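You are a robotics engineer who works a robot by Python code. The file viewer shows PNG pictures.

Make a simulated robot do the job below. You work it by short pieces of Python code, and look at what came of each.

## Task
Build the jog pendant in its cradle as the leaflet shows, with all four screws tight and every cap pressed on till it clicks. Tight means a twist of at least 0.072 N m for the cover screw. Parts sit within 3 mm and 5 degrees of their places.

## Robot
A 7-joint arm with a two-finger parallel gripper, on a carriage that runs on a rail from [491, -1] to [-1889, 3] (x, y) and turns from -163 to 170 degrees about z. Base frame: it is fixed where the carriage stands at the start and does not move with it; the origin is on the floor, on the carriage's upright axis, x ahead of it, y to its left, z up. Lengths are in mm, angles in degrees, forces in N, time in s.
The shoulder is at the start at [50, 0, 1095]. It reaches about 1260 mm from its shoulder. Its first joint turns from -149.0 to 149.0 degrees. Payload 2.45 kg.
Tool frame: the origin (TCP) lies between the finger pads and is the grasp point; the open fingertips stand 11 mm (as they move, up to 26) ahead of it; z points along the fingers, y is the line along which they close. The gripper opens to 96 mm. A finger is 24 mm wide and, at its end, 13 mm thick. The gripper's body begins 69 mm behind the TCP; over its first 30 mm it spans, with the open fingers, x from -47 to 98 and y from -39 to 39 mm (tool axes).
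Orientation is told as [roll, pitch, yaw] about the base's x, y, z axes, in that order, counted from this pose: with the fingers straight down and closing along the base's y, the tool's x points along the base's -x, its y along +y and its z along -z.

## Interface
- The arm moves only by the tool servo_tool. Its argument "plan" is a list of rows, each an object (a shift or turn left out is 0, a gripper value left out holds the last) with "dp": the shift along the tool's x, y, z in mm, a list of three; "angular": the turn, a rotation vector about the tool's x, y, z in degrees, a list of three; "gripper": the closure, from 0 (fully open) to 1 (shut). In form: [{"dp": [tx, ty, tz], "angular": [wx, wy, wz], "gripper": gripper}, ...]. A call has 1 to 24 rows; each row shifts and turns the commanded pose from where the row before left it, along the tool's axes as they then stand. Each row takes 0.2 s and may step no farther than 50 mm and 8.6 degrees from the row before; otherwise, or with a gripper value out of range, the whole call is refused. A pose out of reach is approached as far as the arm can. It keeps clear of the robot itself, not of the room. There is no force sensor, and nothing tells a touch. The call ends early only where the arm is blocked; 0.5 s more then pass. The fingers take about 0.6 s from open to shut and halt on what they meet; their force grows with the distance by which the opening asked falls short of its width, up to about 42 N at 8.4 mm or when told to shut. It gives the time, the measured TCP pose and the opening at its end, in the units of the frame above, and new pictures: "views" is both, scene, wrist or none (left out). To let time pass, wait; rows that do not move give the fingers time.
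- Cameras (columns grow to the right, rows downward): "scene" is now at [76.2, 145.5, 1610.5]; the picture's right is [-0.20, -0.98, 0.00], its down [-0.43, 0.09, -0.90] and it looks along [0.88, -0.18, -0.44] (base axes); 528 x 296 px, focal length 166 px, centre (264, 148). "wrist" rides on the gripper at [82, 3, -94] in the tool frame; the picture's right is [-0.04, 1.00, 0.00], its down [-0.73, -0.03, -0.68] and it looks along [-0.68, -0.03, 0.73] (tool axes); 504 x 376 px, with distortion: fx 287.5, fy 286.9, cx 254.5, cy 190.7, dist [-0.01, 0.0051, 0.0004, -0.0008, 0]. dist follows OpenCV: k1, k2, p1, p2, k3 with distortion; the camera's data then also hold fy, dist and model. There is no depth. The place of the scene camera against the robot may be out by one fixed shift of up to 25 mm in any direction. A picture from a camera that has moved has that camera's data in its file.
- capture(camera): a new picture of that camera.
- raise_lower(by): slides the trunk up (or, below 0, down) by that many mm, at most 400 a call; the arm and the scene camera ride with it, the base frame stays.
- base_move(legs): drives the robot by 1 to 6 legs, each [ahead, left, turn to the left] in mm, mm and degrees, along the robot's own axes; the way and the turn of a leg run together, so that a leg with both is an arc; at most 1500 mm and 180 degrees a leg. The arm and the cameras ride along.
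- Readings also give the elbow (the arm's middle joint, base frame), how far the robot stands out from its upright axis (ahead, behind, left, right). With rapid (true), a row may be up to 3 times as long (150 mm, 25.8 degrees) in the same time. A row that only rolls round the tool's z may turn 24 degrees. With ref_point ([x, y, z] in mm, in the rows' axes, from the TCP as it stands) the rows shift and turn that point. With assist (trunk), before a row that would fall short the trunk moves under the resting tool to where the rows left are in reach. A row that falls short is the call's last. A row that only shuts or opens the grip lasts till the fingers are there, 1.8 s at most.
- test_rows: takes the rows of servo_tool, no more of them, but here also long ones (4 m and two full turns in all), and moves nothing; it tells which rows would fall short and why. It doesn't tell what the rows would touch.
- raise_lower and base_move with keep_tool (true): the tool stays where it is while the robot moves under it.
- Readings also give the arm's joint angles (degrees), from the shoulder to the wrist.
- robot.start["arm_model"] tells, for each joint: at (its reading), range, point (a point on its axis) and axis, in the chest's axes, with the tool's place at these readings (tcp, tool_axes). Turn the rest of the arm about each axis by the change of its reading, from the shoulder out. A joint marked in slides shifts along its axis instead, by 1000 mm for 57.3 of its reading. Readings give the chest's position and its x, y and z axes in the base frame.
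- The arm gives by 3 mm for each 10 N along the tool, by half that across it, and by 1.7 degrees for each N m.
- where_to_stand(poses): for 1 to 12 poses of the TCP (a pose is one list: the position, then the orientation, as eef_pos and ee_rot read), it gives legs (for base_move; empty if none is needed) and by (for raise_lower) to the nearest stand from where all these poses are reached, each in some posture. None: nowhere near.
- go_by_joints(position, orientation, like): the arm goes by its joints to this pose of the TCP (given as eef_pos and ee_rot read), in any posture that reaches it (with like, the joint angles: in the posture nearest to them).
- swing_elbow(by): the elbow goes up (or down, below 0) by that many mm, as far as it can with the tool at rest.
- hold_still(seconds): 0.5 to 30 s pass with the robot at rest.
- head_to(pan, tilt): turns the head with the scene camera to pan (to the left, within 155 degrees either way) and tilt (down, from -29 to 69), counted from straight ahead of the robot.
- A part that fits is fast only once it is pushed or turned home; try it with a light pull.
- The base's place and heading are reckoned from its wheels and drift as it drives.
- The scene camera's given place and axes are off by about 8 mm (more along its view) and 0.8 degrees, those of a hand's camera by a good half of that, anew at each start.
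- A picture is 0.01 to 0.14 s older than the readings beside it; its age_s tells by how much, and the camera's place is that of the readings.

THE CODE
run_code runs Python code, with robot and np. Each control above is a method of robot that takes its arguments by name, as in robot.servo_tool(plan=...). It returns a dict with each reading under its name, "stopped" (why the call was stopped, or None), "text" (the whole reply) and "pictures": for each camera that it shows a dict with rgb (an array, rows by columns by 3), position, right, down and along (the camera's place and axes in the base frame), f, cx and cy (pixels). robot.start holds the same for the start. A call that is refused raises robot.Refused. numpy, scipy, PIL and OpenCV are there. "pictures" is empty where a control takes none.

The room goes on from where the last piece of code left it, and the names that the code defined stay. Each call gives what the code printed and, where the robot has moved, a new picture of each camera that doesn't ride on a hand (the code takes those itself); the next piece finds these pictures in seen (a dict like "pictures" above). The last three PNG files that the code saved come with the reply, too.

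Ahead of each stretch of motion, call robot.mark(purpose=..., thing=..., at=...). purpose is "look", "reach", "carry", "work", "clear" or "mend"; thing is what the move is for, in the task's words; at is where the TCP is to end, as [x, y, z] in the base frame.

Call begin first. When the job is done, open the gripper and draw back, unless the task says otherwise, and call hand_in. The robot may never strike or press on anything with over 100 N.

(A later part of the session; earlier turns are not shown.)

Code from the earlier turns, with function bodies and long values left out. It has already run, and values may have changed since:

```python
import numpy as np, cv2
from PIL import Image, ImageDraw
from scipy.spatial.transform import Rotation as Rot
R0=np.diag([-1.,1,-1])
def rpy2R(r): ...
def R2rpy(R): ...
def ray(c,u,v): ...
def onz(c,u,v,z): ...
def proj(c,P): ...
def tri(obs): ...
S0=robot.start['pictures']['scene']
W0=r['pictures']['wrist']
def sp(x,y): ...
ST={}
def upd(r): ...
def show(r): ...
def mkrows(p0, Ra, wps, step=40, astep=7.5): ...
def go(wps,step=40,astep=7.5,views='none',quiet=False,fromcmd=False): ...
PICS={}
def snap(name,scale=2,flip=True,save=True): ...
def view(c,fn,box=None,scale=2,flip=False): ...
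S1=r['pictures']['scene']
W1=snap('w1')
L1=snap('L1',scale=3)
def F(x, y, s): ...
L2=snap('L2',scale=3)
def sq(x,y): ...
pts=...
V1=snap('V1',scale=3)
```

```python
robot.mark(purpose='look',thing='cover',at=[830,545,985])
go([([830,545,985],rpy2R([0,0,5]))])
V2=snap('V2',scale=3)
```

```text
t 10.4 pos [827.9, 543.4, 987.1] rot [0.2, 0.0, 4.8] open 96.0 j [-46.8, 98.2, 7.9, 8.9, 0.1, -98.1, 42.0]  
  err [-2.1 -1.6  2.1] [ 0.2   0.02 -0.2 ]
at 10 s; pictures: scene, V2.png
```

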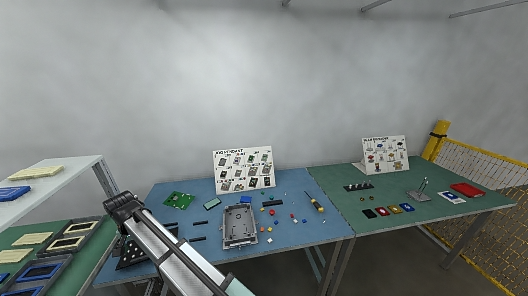

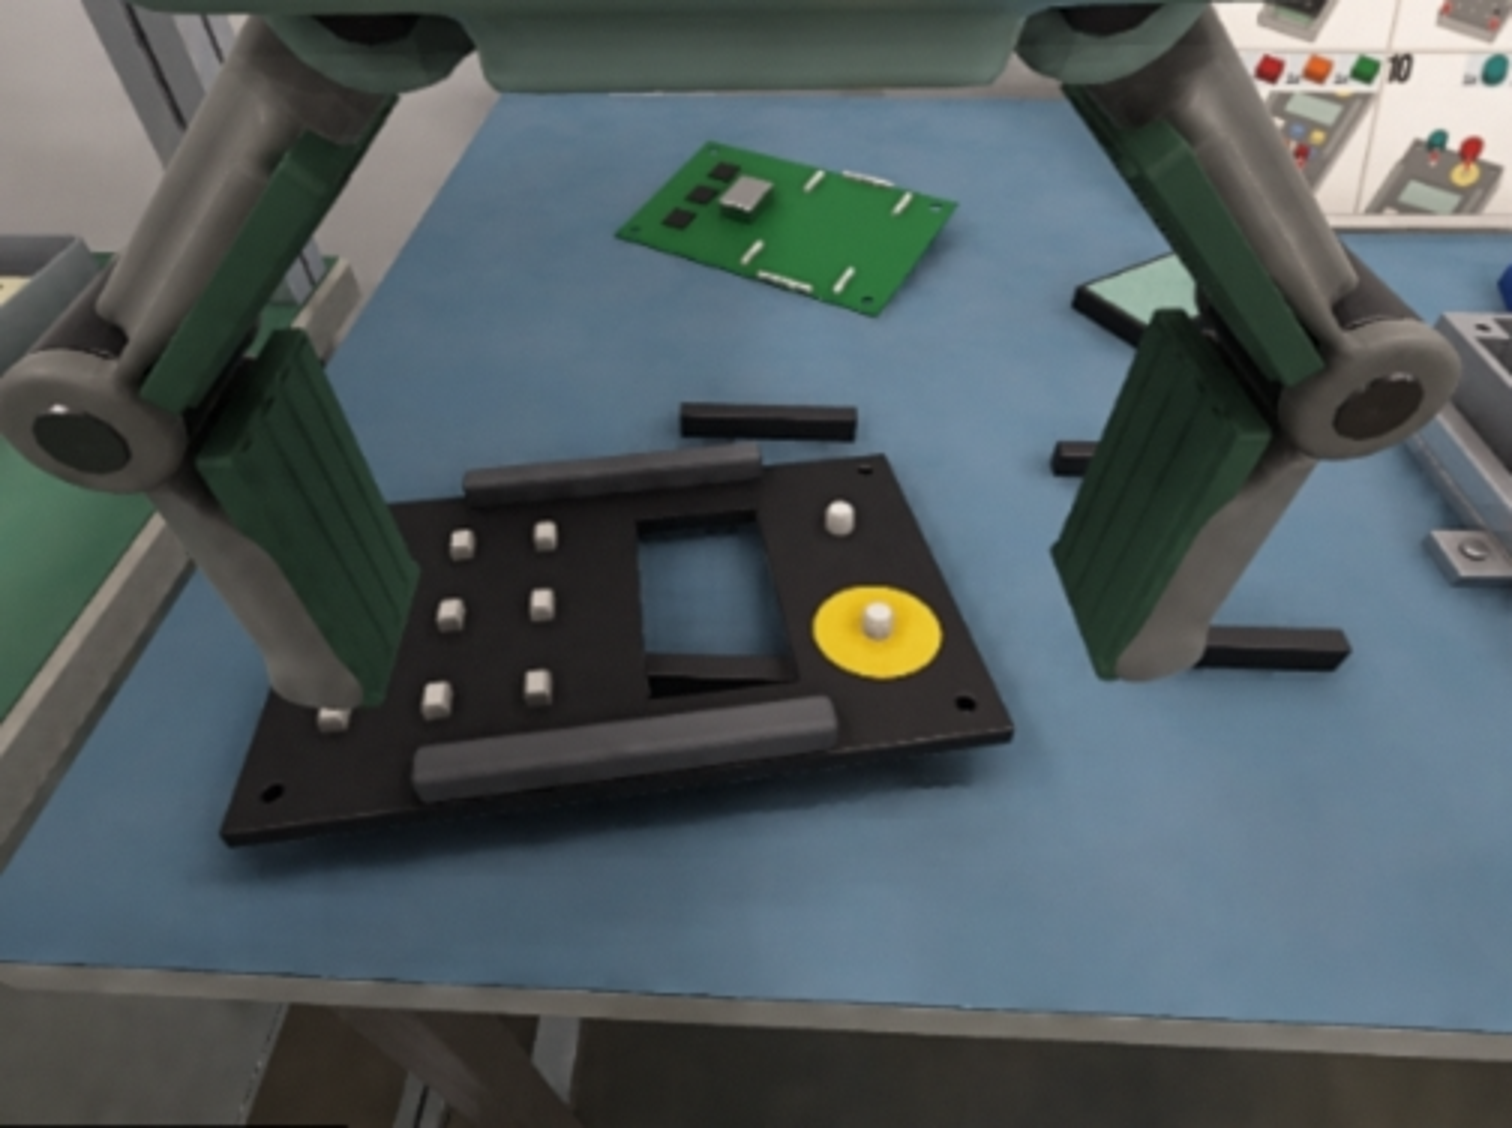

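```python
S3=seen['scene']
view(S3,'a.png',box=(140,165,360,265),scale=7)
def gam(c,fn,box,scale,g=0.5,flip=True):
    im=(255*(c['rgb']/255.)**g).astype(np.uint8); view({'rgb':im},fn,box,scale,flip)
gam(V2,'b.png',(150,80,450,240),5)
gam(V2,'c.png',(165,255,315,345),9,0.8)
print('pcb corner',tri([(V1,*F(90,684,3)),(V2,*F(878,317,3))]))
print('pcb hole',tri([(V1,*F(84,651,3)),(V2,*F(867,299,3))]))
print('disp corner',tri([(V1,*F(465,756,3)),(V2,*F(1140,350,3))]), tri([(V1,*F(402,625,3)),(V2,*F(1078,286,3))]))
print('bar',tri([(V1,*F(165,1048,3)),(V2,*F(1055,442,3))]))
```

```text
pcb corner (array([1156.95,  490.12,  825.7 ]), [0.75, 0.75])
pcb hole (array([1169.13,  495.36,  828.58]), [0.16, 0.16])
disp corner (array([1128.54,  356.74,  824.85]), [2.3, 2.3]) (array([1173.66,  381.89,  835.  ]), [1.38, 1.38])
bar (array([1041.98,  421.52,  836.49]), [0.43, 0.43])
at 10 s; pictures: a.png, b.png, c.png
```

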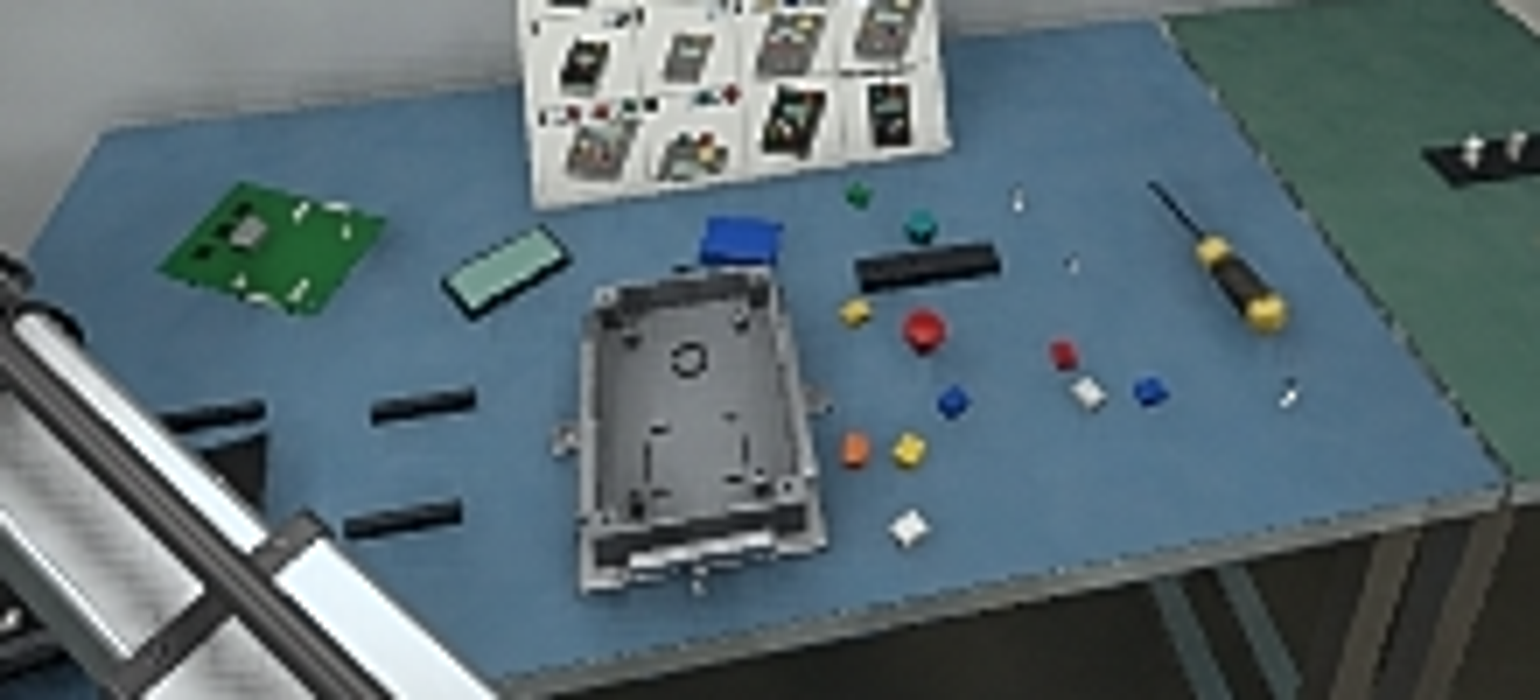

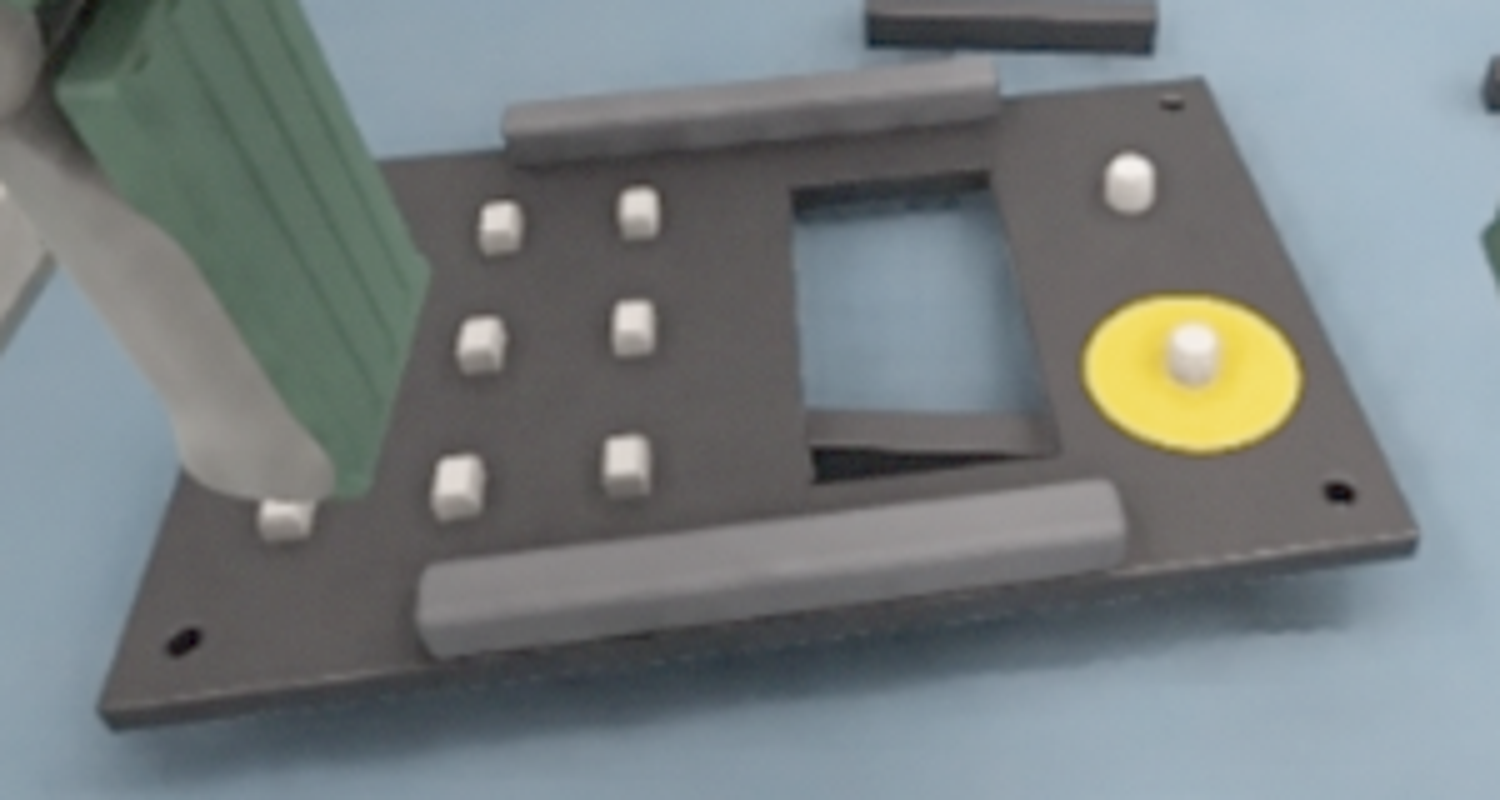

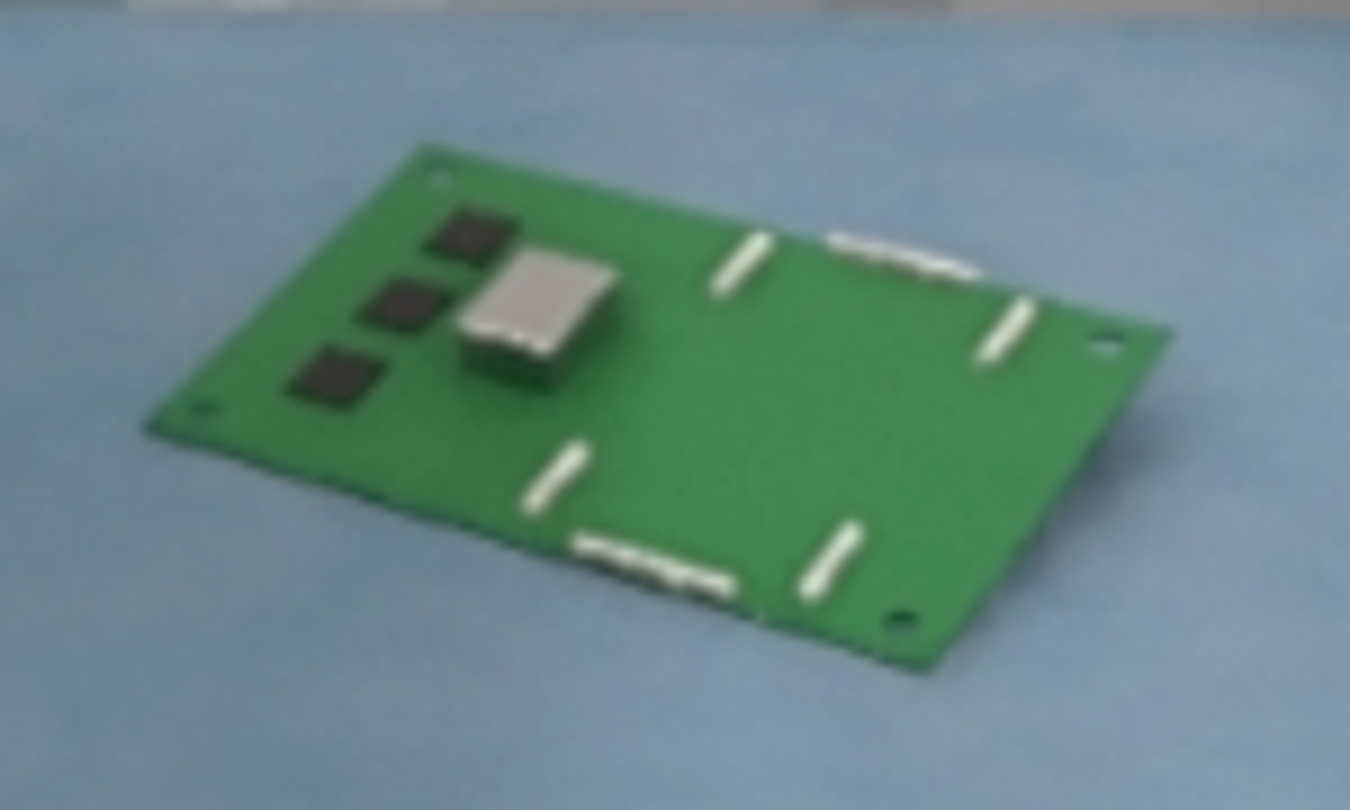

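```python
from scipy.optimize import least_squares
def G(x,y,box,s): # px in a flipped crop -> raw px
    return (box[2]-x/s-0.5,box[3]-y/s-0.5)
bx=(165,255,315,345)
pc=[G(*a,bx,9) for a in [(140,428),(422,143),(1178,331),(930,668)]]
def fitrect(obs,x0,extra=None):
    # obs: list of (cam, corner idx,(u,v)); params: centre, rotvec, L, W
    def pts(x):
        R=Rot.from_rotvec(x[3:6]).as_matrix()
        return x[:3]+np.array([[-1,-1,0],[-1,1,0],[1,1,0],[1,-1,0]])*[x[6]/2,x[7]/2,0]@R.T
    def res(x):
        P=pts(x); e=[proj(c,P[i])[0]-uv for c,i,uv in obs]
        e=list(np.ravel(e))
        if extra: e+=list(extra(P,x))
        return e
    s=least_squares(res,x0); R=Rot.from_rotvec(s.x[3:6]).as_matrix()
    print('c',s.x[:3],'L,W',s.x[6:],'n',R[:,2],'tilt',np.degrees(np.arccos(R[2,2])),'yaw',np.degrees(np.arctan2(R[1,0],R[0,0])),'res',np.round(s.fun,1)); print(pts(s.x))
    return s.x
x=fitrect([(V2,i,pc[i]) for i in range(4)]+[(V1,3,F(90,682,3))],[1240,540,830,0,0,-2,130,100])
bx=(150,80,450,240)
cv=[G(*a,bx,5) for a in [(98,708),(1203,77),(1420,533)]]
x=fitrect([(V2,0,cv[0]),(V2,2,cv[1]),(V2,3,cv[2])],[950,580,840,0,0,-1.4,200,130],extra=lambda P,x:[x[6]-210,x[7]-130,0.01*(x[2]-840)])
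```

```text
c [1248.06  542.5   834.66] L,W [179.48 106.54] n [-0.16  0.11  0.98] tilt 11.227821453677747 yaw -119.97815827457791 res [-0.   0.4 -0.  -0.3  0.1  0.3  0.3  0.3 -0.3 -0.4]
[[1247.55  646.2   822.94]
 [1338.24  594.26  843.62]
 [1248.57  438.81  846.38]
 [1157.88  490.75  825.7 ]]
c [920.48 588.31 865.31] L,W [210. 130.] n [ 0.07 -0.03  1.  ] tilt 4.184889101007602 yaw -77.75772010205834 res [-0.  -0.  -0.  -0.   0.   0.   0.   0.   0.3]
[[ 834.86  676.92  873.59]
 [ 961.61  704.75  865.83]
 [1006.1   499.71  857.03]
 [ 879.35  471.87  864.79]]
at 10 s; pictures: none, as the robot has not moved
```

```python
for n,c in PICS.items():
    M=np.array([c['right'],c['down'],c['along']]).T
    print(n,c['tR'].T@(c['position']-c['tp']),Rot.from_matrix(c['tR'].T@M).as_rotvec(degrees=True))
view(V1,'a.png',box=(0,0,260,160),scale=6,flip=True)
view(W1,'b.png',box=(340,0,504,160),scale=7,flip=True)
view(W0,'c.png',box=(300,120,504,280),scale=7)
```

```text
w1 [ 83.6   4.1 -92.3] [-32.94 -34.22  87.55]
L1 [ 83.04   4.26 -92.91] [-32.83 -34.41  87.61]
L2 [ 85.05   4.52 -93.66] [-32.9  -34.27  87.6 ]
V1 [ 82.85   4.3  -93.32] [-32.98 -34.3   87.55]
V2 [ 81.51   4.75 -90.28] [-33.   -34.37  87.52]
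at 10 s; pictures: a.png, b.png, c.png
```

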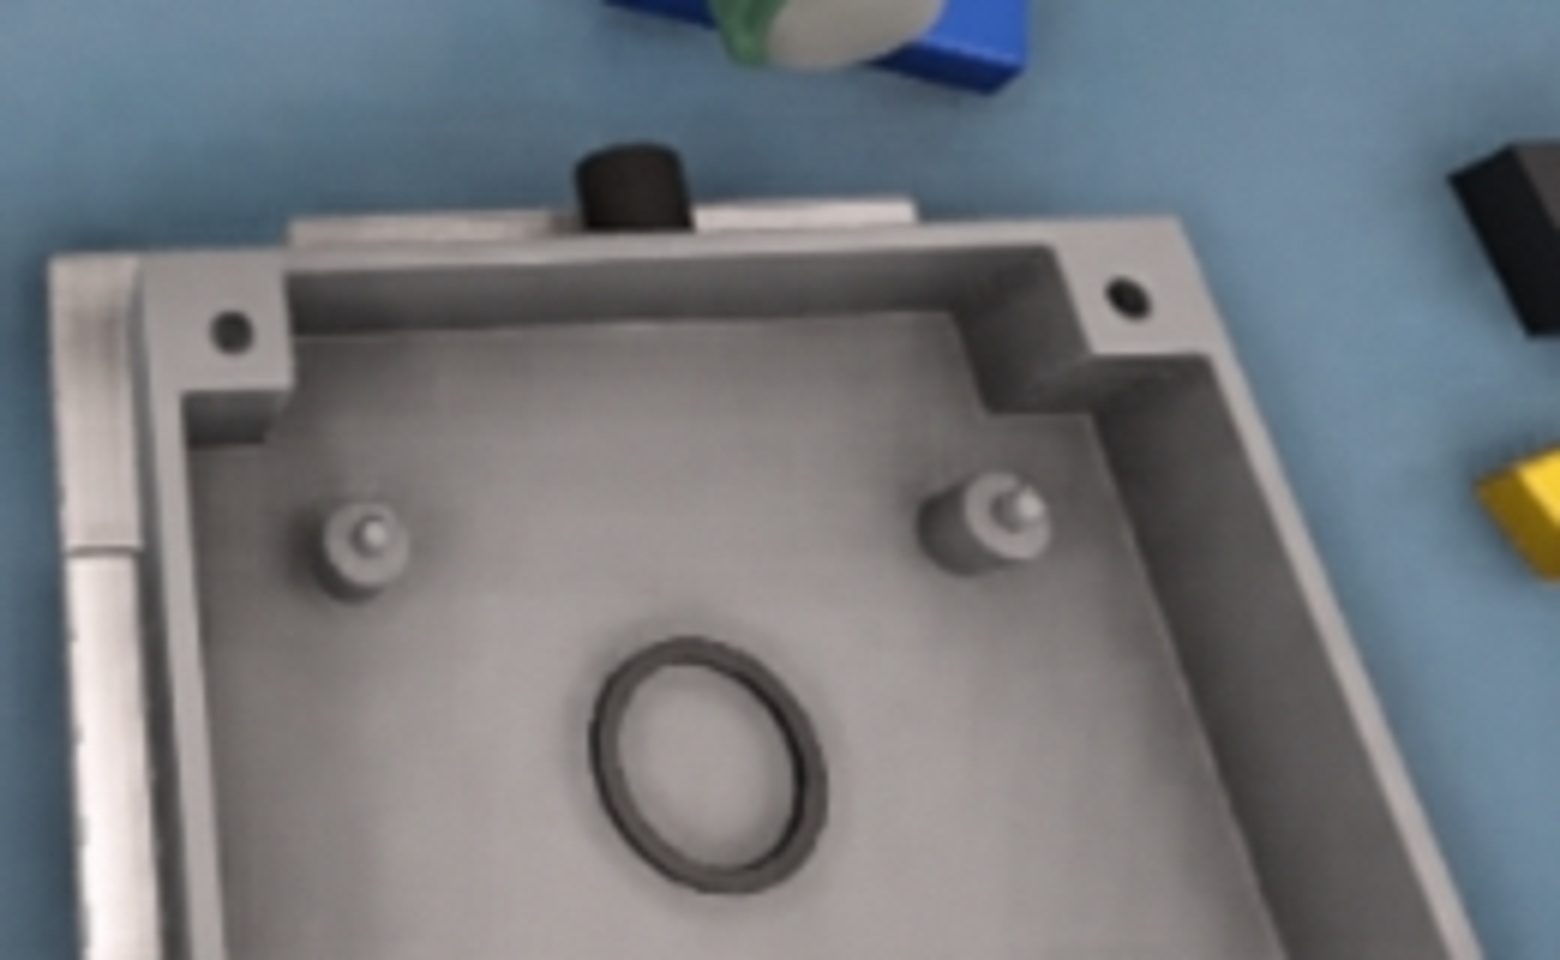

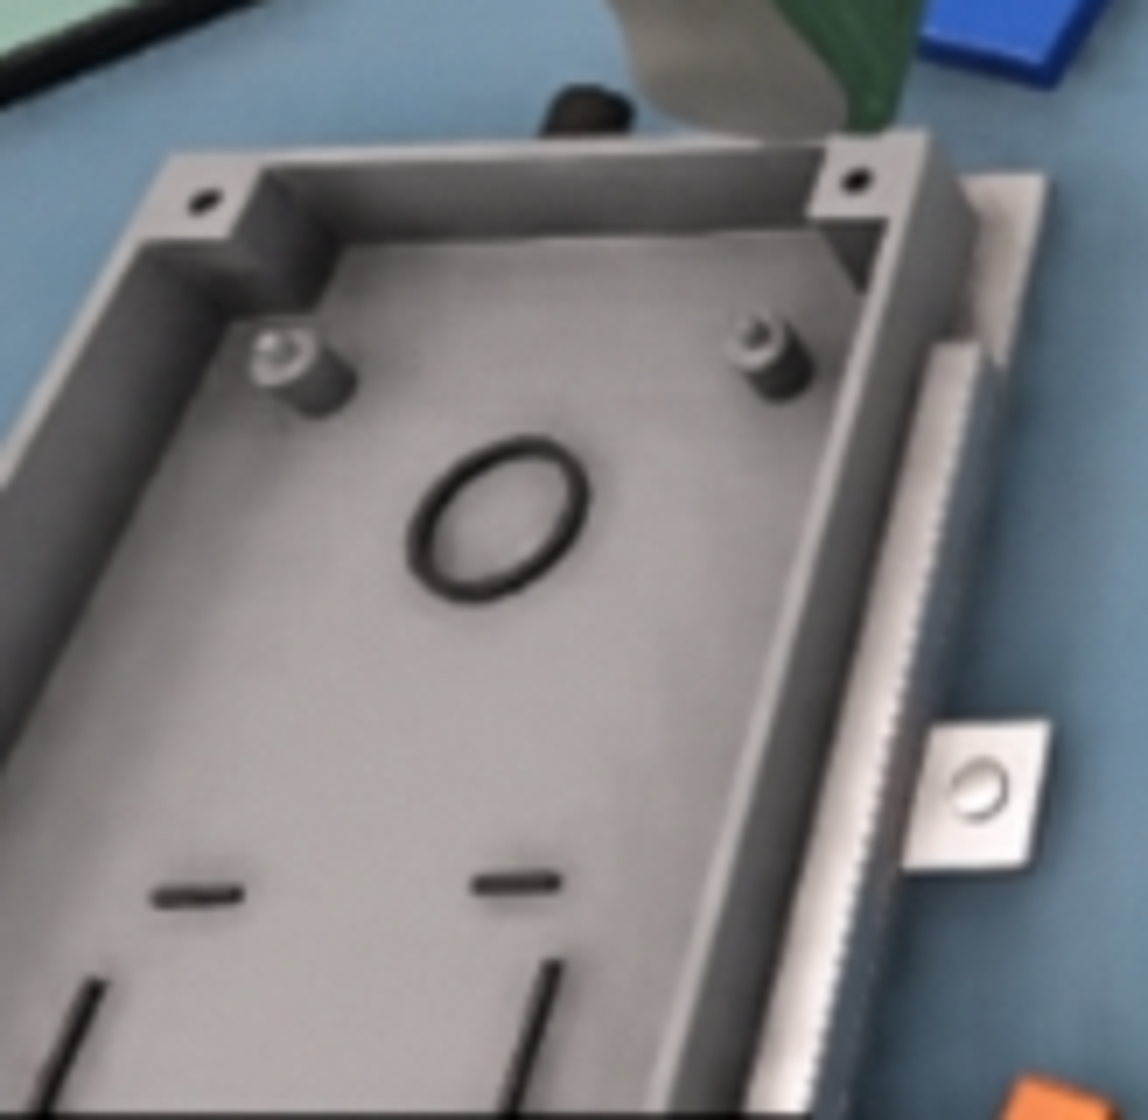

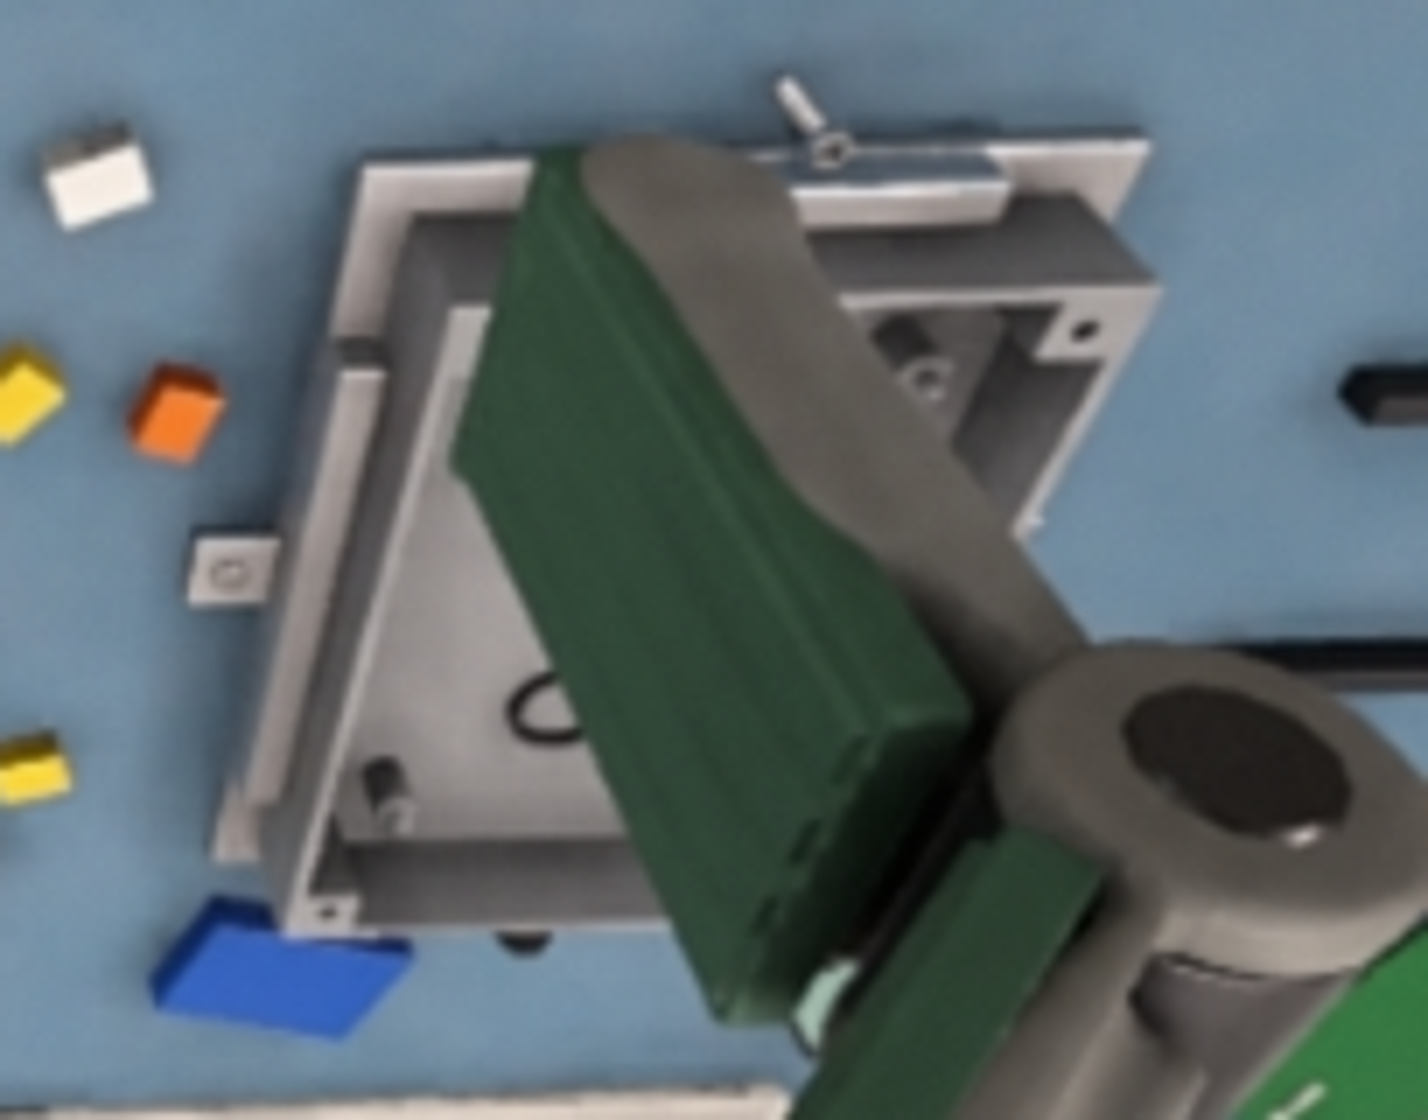

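```python
print(V2['position'],V2['tp'],V2['age_s'])
for i in range(3):
    r=robot.capture(camera='wrist'); c=r['pictures']['wrist']; print(c['position'],c['along'].round(4).tolist(),c['age_s'],[k for k in r])
r=upd(robot.hold_still(seconds=0.5)); show(r)
c=snap('V2b',save=False)
M=np.array([c['right'],c['down'],c['along']]).T
print(c['position'],c['tR'].T@(c['position']-c['tp']),Rot.from_matrix(c['tR'].T@M).as_rotvec(degrees=True))
c=robot.start['pictures']['wrist']; R=rpy2R([0,0,0]);M=np.array([c['right'],c['down'],c['along']]).T
print(R.T@(c['position']-np.array(robot.start['eef_pos'])),Rot.from_matrix(R.T@M).as_rotvec(degrees=True))
g=lambda c:cv2.cvtColor(c['rgb'],cv2.COLOR_RGB2GRAY).astype(np.float32)
print(cv2.phaseCorrelate(g(V2)[90:240,160:360],g(PICS['V2b'])[90:240,160:360]))
```

```text
[ 746.3  541.  1077.4] [827.9 543.4 987.1] 0.12
[ 746.3  541.  1077.4] [0.6793, 0.0323, -0.7331] 0.12 ['stopped', 'text', 'taken', 'pictures']
[ 746.3  541.  1077.4] [0.6793, 0.0323, -0.7331] 0.12 ['stopped', 'text', 'taken', 'pictures']
[ 746.3  541.  1077.4] [0.6793, 0.0323, -0.7331] 0.12 ['stopped', 'text', 'taken', 'pictures']
t 10.9 pos [827.9, 543.4, 987.1] rot [0.2, 0.0, 4.8] open 96.0 j [-46.8, 98.2, 7.9, 8.9, 0.1, -98.1, 42.0]  
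[ 746.3  541.  1077.4] [ 81.51   4.75 -90.28] [-32.99 -34.37  87.52]
[ 83.4   4.6 -91.4] [-32.92 -34.24  87.51]
((-0.07702693220629442, 0.4091146965912742), 0.9864983500162761)
at 11 s; pictures: scene
```

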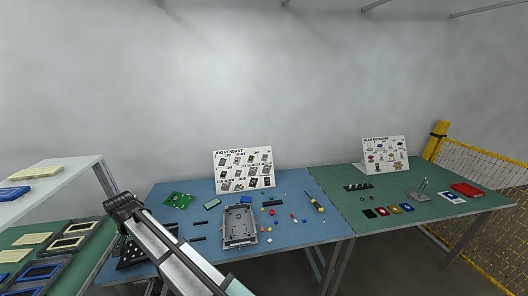

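```python
PICS['W0']=dict(W0,tp=np.array(robot.start['eef_pos']),tR=rpy2R([0,0,0]))
def gray(c): return cv2.cvtColor(c['rgb'],cv2.COLOR_RGB2GRAY)
# finger mask (open), raw px
def poly(l): return np.array([F(x,y,3) for x,y in l],np.int32)
FM=np.zeros((376,504),np.uint8)
cv2.fillPoly(FM,[poly([(100,0),(1330,0),(1230,30),(1480,350),(1440,450),(1330,480),(1220,680),(1090,700),(1035,550),(1140,300),(1040,110),(420,115),(320,320),(435,570),(390,725),(260,710),(130,510),(0,480),(0,330),(220,30)])],255)
FM[:3]=255
def rect(c,o,ex,ey,nx,ny,res):
    X,Y=np.meshgrid(np.arange(nx),np.arange(ny)); P=o+X.reshape(-1,1)*res*ex+Y.reshape(-1,1)*res*ey
    uv=proj(c,P).astype(np.float32).reshape(ny,nx,2)
    ok=((P-c['position'])@c['along']>10).reshape(ny,nx)
    im=cv2.remap(c['rgb'],uv[...,0],uv[...,1],cv2.INTER_CUBIC)
    m=(cv2.remap(255-FM,uv[...,0],uv[...,1],cv2.INTER_NEAREST)>0)&ok
    return im,m,uv
pa=tri([(L1,*F(1019,934,3)),(W1,*F(539,334,2))])[0]
pb=tri([(L1,*F(445,254,3)),(L2,*F(1066,271,3))])[0]
pc_=tri([(L2,*F(741,877,3)),(V1,*F(893,186,3))])[0]
print(pa,pb,pc_)
n=np.cross(pb-pa,pc_-pa);n/=np.linalg.norm(n); n*=np.sign(n[2]); print(n)
ex=np.cross([0,0,1.],n);ex/=np.linalg.norm(ex); ey=-np.cross(n,ex); print(ex,ey)
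o=pa-410*ex-300*ey
RS={k:rect(PICS[k],o,ex,ey,840,620,0.5) for k in ['W0','w1','L1','L2','V1','V2']}
Image.fromarray(np.vstack([np.hstack([RS[k][0]*RS[k][1][...,None] for k in ks]) for ks in (['W0','w1','L1'],['L2','V1','V2'])])).resize((1680,826)).save('a.png')
```

```text
[1259.79 -110.22  837.27] [1397.71   99.16 1061.66] [1297.94  201.08  920.36]
[-0.83 -0.05  0.55]
[ 0.06 -1.    0.  ] [-0.55 -0.03 -0.83]
at 11 s; pictures: a.png
```

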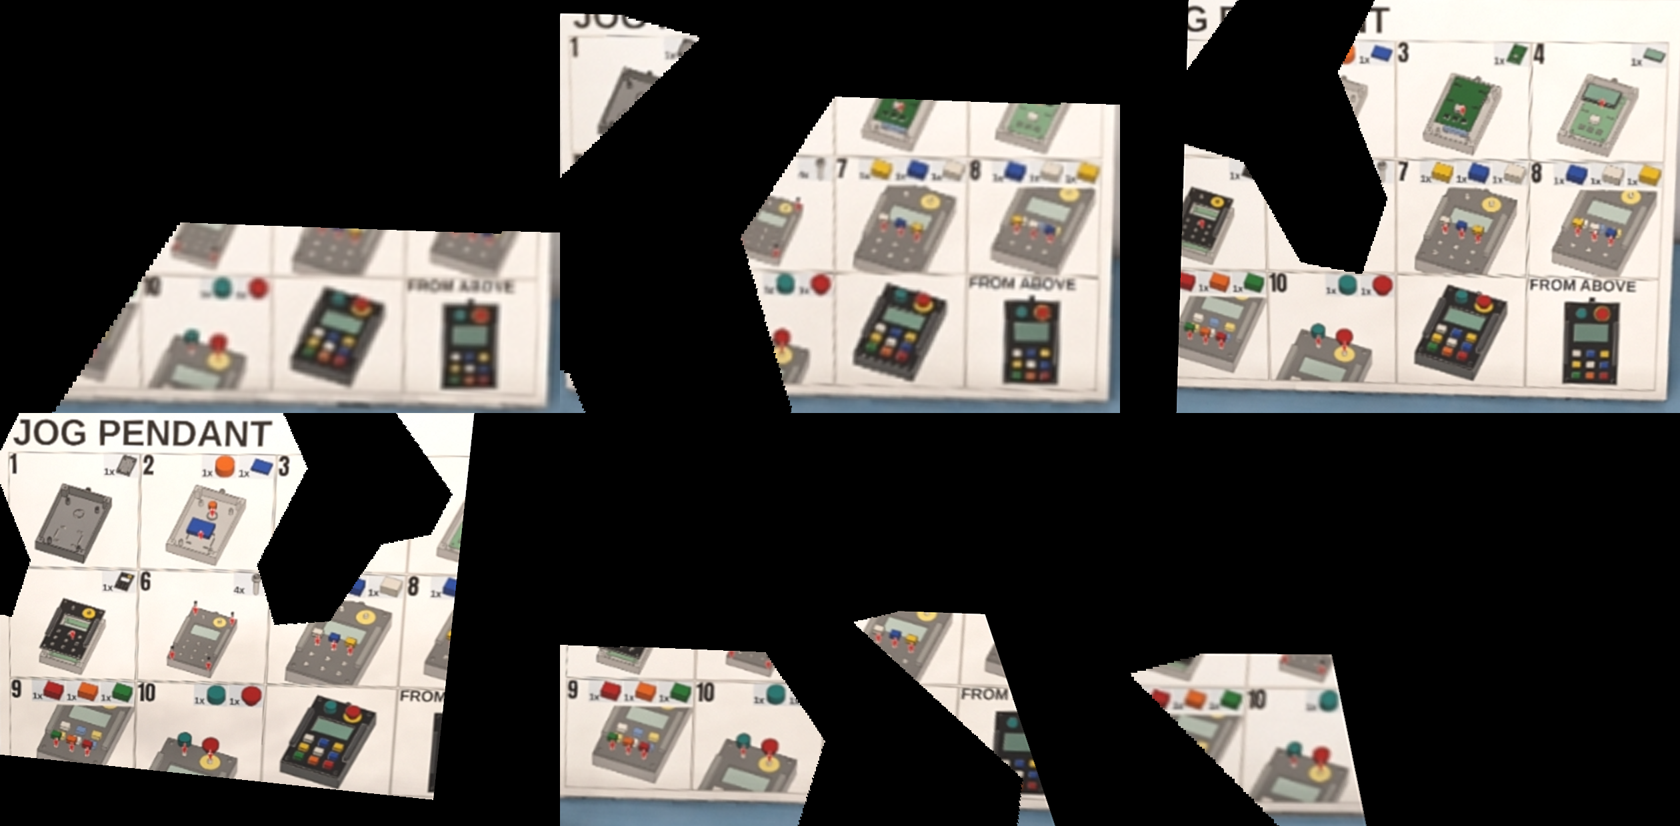

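```python
OBS={}  # name -> {pic:(u,v)}
def add(name,pic,uv): OBS.setdefault(name,{})[pic]=np.array(uv,float)
def subpeak(r):
    _,mv,_,(x,y)=cv2.minMaxLoc(r)
    if x in(0,r.shape[1]-1) or y in (0,r.shape[0]-1): return None
    dx=(r[y,x-1]-r[y,x+1])/(2*(r[y,x-1]-2*r[y,x]+r[y,x+1])); dy=(r[y-1,x]-r[y+1,x])/(2*(r[y-1,x]-2*r[y,x]+r[y+1,x]))
    return x+dx,y+dy,mv
def leafmatch(cams,o,ex,ey,S=26,H=22):
    RS={k:rect(c,o,ex,ey,840,620,0.5) for k,c in cams.items()}
    Gs={k:cv2.GaussianBlur(v[0].astype(np.float32),(0,0),1.5) for k,v in RS.items()}
    for k in [k for k in OBS if k.startswith('lf')]: del OBS[k]
    for ref in ['L2','L1']:
        m=cv2.erode(RS[ref][1].astype(np.uint8),np.ones((2*H+3,2*H+3))); m[560:]=0; m[:H+S]=0; m[:,:H+S]=0; m[:,-H-S-1:]=0
        if ref=='L1': m[cv2.erode(RS['L2'][1].astype(np.uint8),np.ones((2*H+3,2*H+3)))>0]=0
        fs=cv2.goodFeaturesToTrack(Gs[ref].mean(2),40,0.08,38,mask=m,blockSize=15)[:,0].astype(int)
        for x,y in fs:
            nm=f'lf{ref}_{x}_{y}'; T=Gs[ref][y-H:y+H+1,x-H:x+H+1]
            for k in cams:
                if k==ref: continue
                pk=subpeak(cv2.matchTemplate(Gs[k][y-H-S:y+H+S+1,x-H-S:x+H+S+1],T,cv2.TM_CCOEFF_NORMED))
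                if pk is None or pk[2]<0.88: continue
                X,Y=x+pk[0]-S,y+pk[1]-S
                if not RS[k][1][int(Y)-H:int(Y)+H+1,int(X)-H:int(X)+H+1].all(): continue
                add(nm,k,proj(cams[k],o+0.5*X*ex+0.5*Y*ey)[0]); add(nm,ref,RS[ref][2][y,x])
leafmatch({k:PICS[k] for k in ['W0','w1','L1','L2','V1','V2']},o,ex,ey)
from collections import Counter
print(Counter(k for v in OBS.values() for k in v))
b1=(0,0,260,160);b2=(340,0,504,160)
def U(x,y,box,s): return (box[0]+x/s-0.5,box[1]+y/s-0.5)
b3=(300,120,504,280)
add('hFL','V1',G(232,332,b1,6));add('hFR','V1',G(1128,298,b1,6));add('hFL','w1',G(205,202,b2,7));add('hFR','w1',G(856,181,b2,7));add('hFR','W0',U(327,913,b3,7))
add('cFR','V1',G(1177,217,b1,6));add('cFR','w1',G(924,131,b2,7));add('cFR','W0',U(283,936,b3,7))
add('cFL','V1',G(141,257,b1,6));add('cFL','w1',G(172,155,b2,7));add('cFL','V2',F(1441,314,3));add('hFL','V2',F(1482,327,3))
add('ring','V1',G(709,764,b1,6));add('ring','w1',G(499,518,b2,7))
add('bolt','w1',G(978,789,b2,7));add('bolt','W0',U(230,573,b3,7))
add('pcbh','V1',F(84,651,3));add('pcbh','V2',F(867,299,3))
for n_,(a,b) in {'red':((441,578),(559,442)),'teal':((481,423),(531,516))}.items():
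    add(n_,'w1',F(*a,2));add(n_,'W0',(b[0]/2-.5,b[1]/2-.5))
from scipy.sparse import lil_matrix
RC0=Rot.from_rotvec([-32.94,-34.3,87.55],degrees=True).as_matrix(); PC0=np.array([83.2,4.4,-92.3])
def camM(c): return np.array([c['right'],c['down'],c['along']]).T
def mkcam(c,p,M):
    d=dict(c); d['position']=p; d['right'],d['down'],d['along']=M[:,0],M[:,1],M[:,2]; return d
def ortho(M): return Rot.from_matrix(M).as_matrix()
def BA(pics,sp=1.0,sr=0.12,spx=0.35,verbose=True,ext0=None):
    names=[n for n,v in OBS.items() if sum(k in pics for k in v)>=2]
    P0=np.array([tri([(PICS[k],*uv) for k,uv in OBS[n].items() if k in pics])[0] for n in names])
    ob={k:([i for i,n in enumerate(names) if k in OBS[n]]) for k in pics}
    uv={k:np.array([OBS[names[i]][k] for i in ob[k]]) for k in pics}
    M0={k:ortho(camM(PICS[k])) for k in pics}
    nP=len(pics)
    def cams(x):
        out={}
        for j,k in enumerate(pics):
            c=PICS[k];d=x[6+6*j:12+6*j]
            Rt=M0[k]@RC0.T
            M=Rot.from_rotvec(d[3:],degrees=True).as_matrix()@Rt@Rot.from_rotvec(x[3:6],degrees=True).as_matrix()@RC0
            out[k]=mkcam(c,c['position']+Rt@x[:3]+d[:3],M)
        return out
    def res(x):
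        C=cams(x);P=x[6+6*nP:].reshape(-1,3);e=[x[:3]/4,x[3:6]/0.5]
        for j,k in enumerate(pics):
            d=x[6+6*j:12+6*j]; f=4 if k=='W0' else 1
            e+=[d[:3]/sp/f,d[3:]/sr/f]
        for k in pics:
            if len(ob[k]): e.append(((proj(C[k],P[ob[k]])-uv[k])/spx).ravel())
        return np.concatenate(e)
    x0=np.concatenate([np.zeros(6+6*nP),P0.ravel()])
    N=len(res(x0));J=lil_matrix((N,len(x0)),dtype=int)
    for i in range(6+6*nP): J[i,i]=1
    row=6+6*nP
    for j,k in enumerate(pics):
        for i in ob[k]:
            J[row:row+2,:6]=1;J[row:row+2,6+6*j:12+6*j]=1;J[row:row+2,6+6*nP+3*i:9+6*nP+3*i]=1;row+=2
    from scipy.optimize._numdiff import approx_derivative, group_columns
    Jc=J.tocsc();gr=group_columns(Jc);x=x0.copy()
    for it in range(8):
        e=res(x);Jm=approx_derivative(res,x,method='2-point',abs_step=1e-4,sparsity=(Jc,gr)).toarray()
        w=np.ones(N); 
        if it>1: w[6+6*nP:]=1/np.sqrt(1+(e[6+6*nP:]/2)**2)
        Hh=(Jm*w[:,None]).T@(Jm*w[:,None]); x=x-np.linalg.solve(Hh,(Jm*w[:,None]).T@(e*w))
    cov=np.linalg.inv(Hh);sd=np.sqrt(np.diag(cov));e=res(x)
    C=cams(x);P=dict(zip(names,x[6+6*nP:].reshape(-1,3)))
    if verbose:
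        print('ext',x[:6],'sd',sd[:6],'rms px',np.sqrt(np.mean(e[6+6*nP:]**2))*spx)
        for j,k in enumerate(pics):
            c=PICS[k]; print(k,'dev',x[6+6*j:12+6*j],'eef-cam',c['tp']+c['tR']@PC0-c['position'],'n',len(ob[k]))
        bad=[(names[i],k,np.round(proj(C[k],P[names[i]])[0]-OBS[names[i]][k],1).tolist()) for k in pics for i in ob[k] if np.abs(proj(C[k],P[names[i]])[0]-OBS[names[i]][k]).max()>1.0]
        print('bad',bad)
    return x[:6],C,P
ext,C,P=BA(['W0','w1','L1','L2','V1','V2'])
for k,v in P.items():
    if not k.startswith('lf'): print(k,v)
```

```text
Counter({'L1': 49, 'w1': 38, 'L2': 30, 'W0': 24, 'V1': 14, 'V2': 5})
ext [-3.64  0.27  3.71  0.02  0.06  0.15] sd [2.53 3.96 2.53 0.15 0.24 0.12] rms px 0.05349148784028678
W0 dev [ 1.05  1.33  0.85  0.02  0.02 -0.13] eef-cam [ 0.2 -0.2  0.9] n 29
w1 dev [ 0.16 -0.01 -0.25  0.01  0.03 -0.  ] eef-cam [0.4 0.3 0. ] n 46
L1 dev [ 0.15  0.2   0.13  0.04 -0.01  0.01] eef-cam [ 0.01  0.14 -0.63] n 49
L2 dev [ 0.31 -0.88  0.44 -0.06 -0.03 -0.02] eef-cam [ 2.15 -0.13 -0.78] n 30
V1 dev [-0.48  0.67 -0.46  0.01  0.01 -0.03] eef-cam [-0.52  0.1  -0.94] n 20
V2 dev [-0.21 -0.05  0.09 -0.01 -0.    0.02] eef-cam [-1.65 -0.5   2.01] n 8
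bad []
hFL [1092.37  233.78  863.89]
hFR [1091.87  107.69  864.07]
cFR [1102.77   96.66  864.67]
cFL [1103.57  245.56  863.44]
ring [1038.95  170.63  834.67]
bolt [989.77  72.69 827.65]
pcbh [1171.37  494.75  824.89]
red [1033.82  -25.59  832.17]
teal [1165.53  -55.03  827.05]
at 11 s; pictures: none, as the robot has not moved
```

```python
view(L2,'a.png',box=(90,130,180,280),scale=8,flip=True)
view(L2,'b.png',box=(350,130,450,280),scale=8,flip=True)
TC=mkcam(L2,PC0,RC0)
for nm,a,y in [('Lfar',(418,570),48),('Lnear',(382,703),48),('Rfar',(1052,552),-48),('Rnear',(1100,678),-48),('Ltopfar',(300,328),48),('Ltopnear',(243,452),48),('Rtopfar',(1157,312),-48),('Rtopnear',(1228,425),-48)]:
    o_,d=ray(TC,*F(*a,3)); print(nm,o_+d*(y-o_[1])/d[1],d/d[1])
```

```text
Lfar [-0.27 48.   -0.71] [-1.91  1.    2.1 ]
Lnear [21.56 48.    0.08] [-1.41  1.    2.12]
Rfar [ -8.53 -48.     8.46] [ 1.75  1.   -1.92]
Rnear [ 15.71 -48.     8.5 ] [ 1.29  1.   -1.92]
Ltopfar [  2.96  48.   -42.41] [-1.84  1.    1.14]
Ltopnear [ 21.27  48.   -41.05] [-1.42  1.    1.18]
Rtopfar [ -5.68 -48.   -36.66] [ 1.7   1.   -1.06]
Rtopnear [ 15.05 -48.   -36.15] [ 1.3   1.   -1.07]
at 11 s; pictures: a.png, b.png
```

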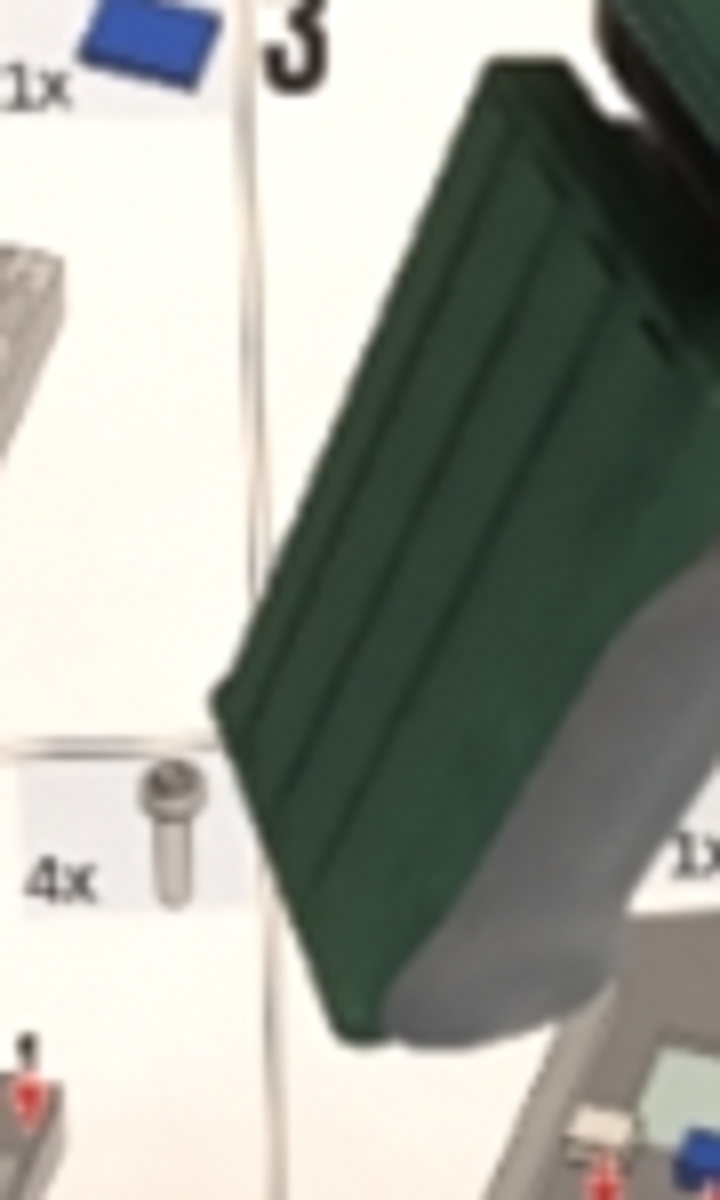

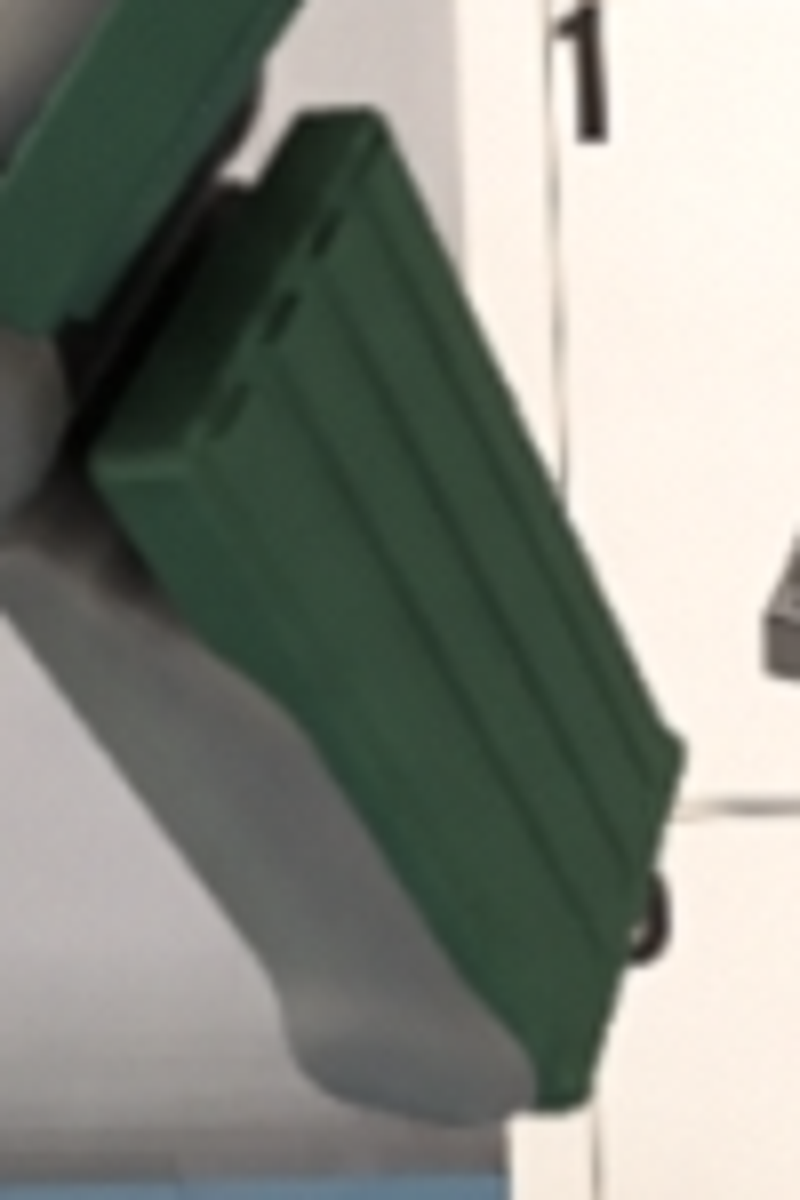

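```python
EXT=np.array([-3.9,-2.1,2.8,0,0,0.1])
def corr(c,ext=None):
    ext=EXT if ext is None else ext
    Rt=ortho(camM(c))@RC0.T
    d=mkcam(c,c['position']+Rt@ext[:3],Rt@Rot.from_rotvec(ext[3:],degrees=True).as_matrix()@RC0)
    d['T']=c['position']-Rt@PC0; d['Rt']=Rt
    return d
def onplane(c,uv,p,n):
    o,d=ray(c,*uv); return o+d*((p-o)@n)/(d@n)
bx=(165,255,315,345)
x=fitrect([(C['V2'],i,pc[i]) for i in range(4)]+[(C['V1'],3,F(90,682,3))],[1240,540,830,0,0,-2,130,100])
Rp=Rot.from_rotvec(x[3:6]).as_matrix();cp=x[:3]
for h in (0,10,13):
    print(h,[Rp.T@(onplane(C['V2'],G(*a,bx,9),cp+h*Rp[:,2],Rp[:,2])-cp) for a in [(528,245),(622,272),(553,358),(456,325),(553,390)]])
print('holes',[Rp.T@(onplane(C['V2'],G(*a,bx,9),cp,Rp[:,2])-cp) for a in [(203,406),(440,176),(1106,340),(900,620)]])
can=cp+Rp@[-27,0,10]; Rg=Rp@R0; print(can,R2rpy(Rg))
print(robot.where_to_stand(poses=[list(can+Rp[:,2]*20)+list(R2rpy(Rg)),list(can+Rp[:,2]*120)+list(R2rpy(Rg)),[860,20,850,0,0,0]])['text'])
```

```text
c [1250.19  541.67  830.99] L,W [179.   106.52] n [-0.16  0.11  0.98] tilt 11.171583248272048 yaw -119.98510339136132 res [-0.   0.3 -0.  -0.3  0.1  0.3  0.3  0.2 -0.2 -0.3]
[[1249.58  645.16  819.38]
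 [1340.25  593.19  839.96]
 [1250.8   438.17  842.6 ]
 [1160.13  490.14  822.02]]
0 [array([-46.97,  29.82,   0.  ]), array([-23.12,  28.88,  -0.  ]), array([-21.27,  -1.74,  -0.  ]), array([-46.19,   0.17,  -0.  ]), array([-15.72, -10.75,   0.  ])]
10 [array([-37.52,  16.98,  10.  ]), array([-14.42,  16.06,  10.  ]), array([-12.62, -13.59,  10.  ]), array([-36.77, -11.75,  10.  ]), array([ -7.25, -22.32,  10.  ])]
13 [array([-34.69,  13.12,  13.  ]), array([-11.81,  12.22,  13.  ]), array([-10.03, -17.15,  13.  ]), array([-33.94, -15.32,  13.  ]), array([ -4.71, -25.79,  13.  ])]
holes [array([-80.79, -42.93,  -0.  ]), array([-79.17,  44.73,  -0.  ]), array([78.37, 44.75, -0.  ]), array([ 79.35, -44.27,  -0.  ])]
[1262.08  566.14  840.4 ] [  11.14   -0.84 -119.99]
legs: None
by: None
at 11 s; pictures: scene
```

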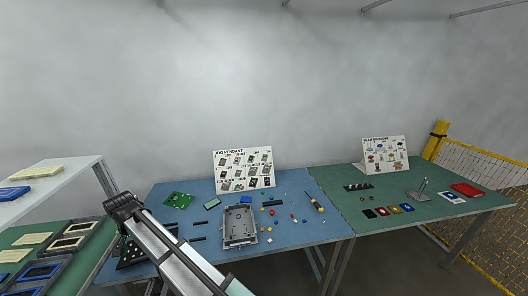

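```python
AM=robot.start['arm_model']
def FK(q,chest):
    R=np.eye(3);t=np.zeros(3)
    for i in range(7):
        ax=np.array(AM['axis'][i]);ax/=np.linalg.norm(ax);pt=np.array(AM['point'][i]);d=q[i]-AM['at'][i]
        if AM['slides'][i]: t=t+R@(ax*d*1000/57.2958)
        else:
            Ri=Rot.from_rotvec(ax*d,degrees=True).as_matrix(); t=t+R@(pt-Ri@pt); R=R@Ri
    return np.array(chest)+R@np.array(AM['tcp'])+t,R@np.array(AM['tool_axes']).T
def IK(p,R,chest=None):
    chest=np.array(ST['r']['chest position'] if chest is None else chest,float)
    z=R[:,2];W=np.array(p)-216.6*z-(chest+[50,0,0]);r=np.linalg.norm(W);a=W/r
    j1=-np.degrees(np.arctan2(a[1],a[0]));j2=90+np.degrees(np.arcsin(a[2]))
    l=np.cross([0,0,1.],a);l/=np.linalg.norm(l);up=np.cross(a,l)
    j6=-np.degrees(np.arccos(np.clip(a@z,-1,1))); j5=np.degrees(np.arctan2(z@l,-z@up))
    s=(r-460)/17.453/2
    _,Rq=FK([j1,j2,s,s,j5,j6,0],chest)
    D=Rq.T@R; j7=np.degrees(np.arctan2(D[1,0],D[0,0]))
    return np.array([j1,j2,r,j5,j6,j7])
print(IK(ST['p'],ST['R']),ST['r']['joint angles'],ST['r']['chest position'])
print(IK(L2['tp'],L2['tR']))
can=cp+Rp@[-24.5,0,11]
for bx_ in (320,340,360):
    print(bx_,IK(can+Rp[:,2]*16,Rg,[bx_,0,1095]),IK(can+Rp[:,2]*110,Rg,[bx_,0,1095]),IK([860,20,850],R0,[bx_,0,1095]))
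print(robot.where_to_stand(poses=[list(can+Rp[:,2]*16)+list(R2rpy(Rg)),list(can+Rp[:,2]*110)+list(R2rpy(Rg))])['text'])
```

```text
[-46.93  98.35 752.13   0.15 -98.21  42.16] [-46.8, 98.2, 7.9, 8.9, 0.1, -98.1, 42.0] [269.8, -1.0, 1094.5]
[-13.12 100.74 904.75  -3.99 -84.93  13.07]
320 [ -34.63   88.6  1037.51  -10.46  -84.62  155.16] [ -35.58   93.71 1032.95  -10.48  -89.82  155.16] [ -2.34  86.69 491.23   0.   -86.69   2.34]
340 [ -35.27   88.58 1021.13  -10.5   -84.71  155.79] [ -36.23   93.77 1016.78  -10.52  -90.    155.8 ] [ -2.44  86.55 471.28   0.   -86.55   2.44]
360 [ -35.93   88.55 1004.87  -10.55  -84.81  156.45] [ -36.91   93.83 1000.76  -10.57  -90.18  156.45] [ -2.54  86.39 451.34   0.   -86.39   2.55]
legs: [[219.7, -0.7, 0.0]]
by: 0.0
at 11 s; pictures: scene
```

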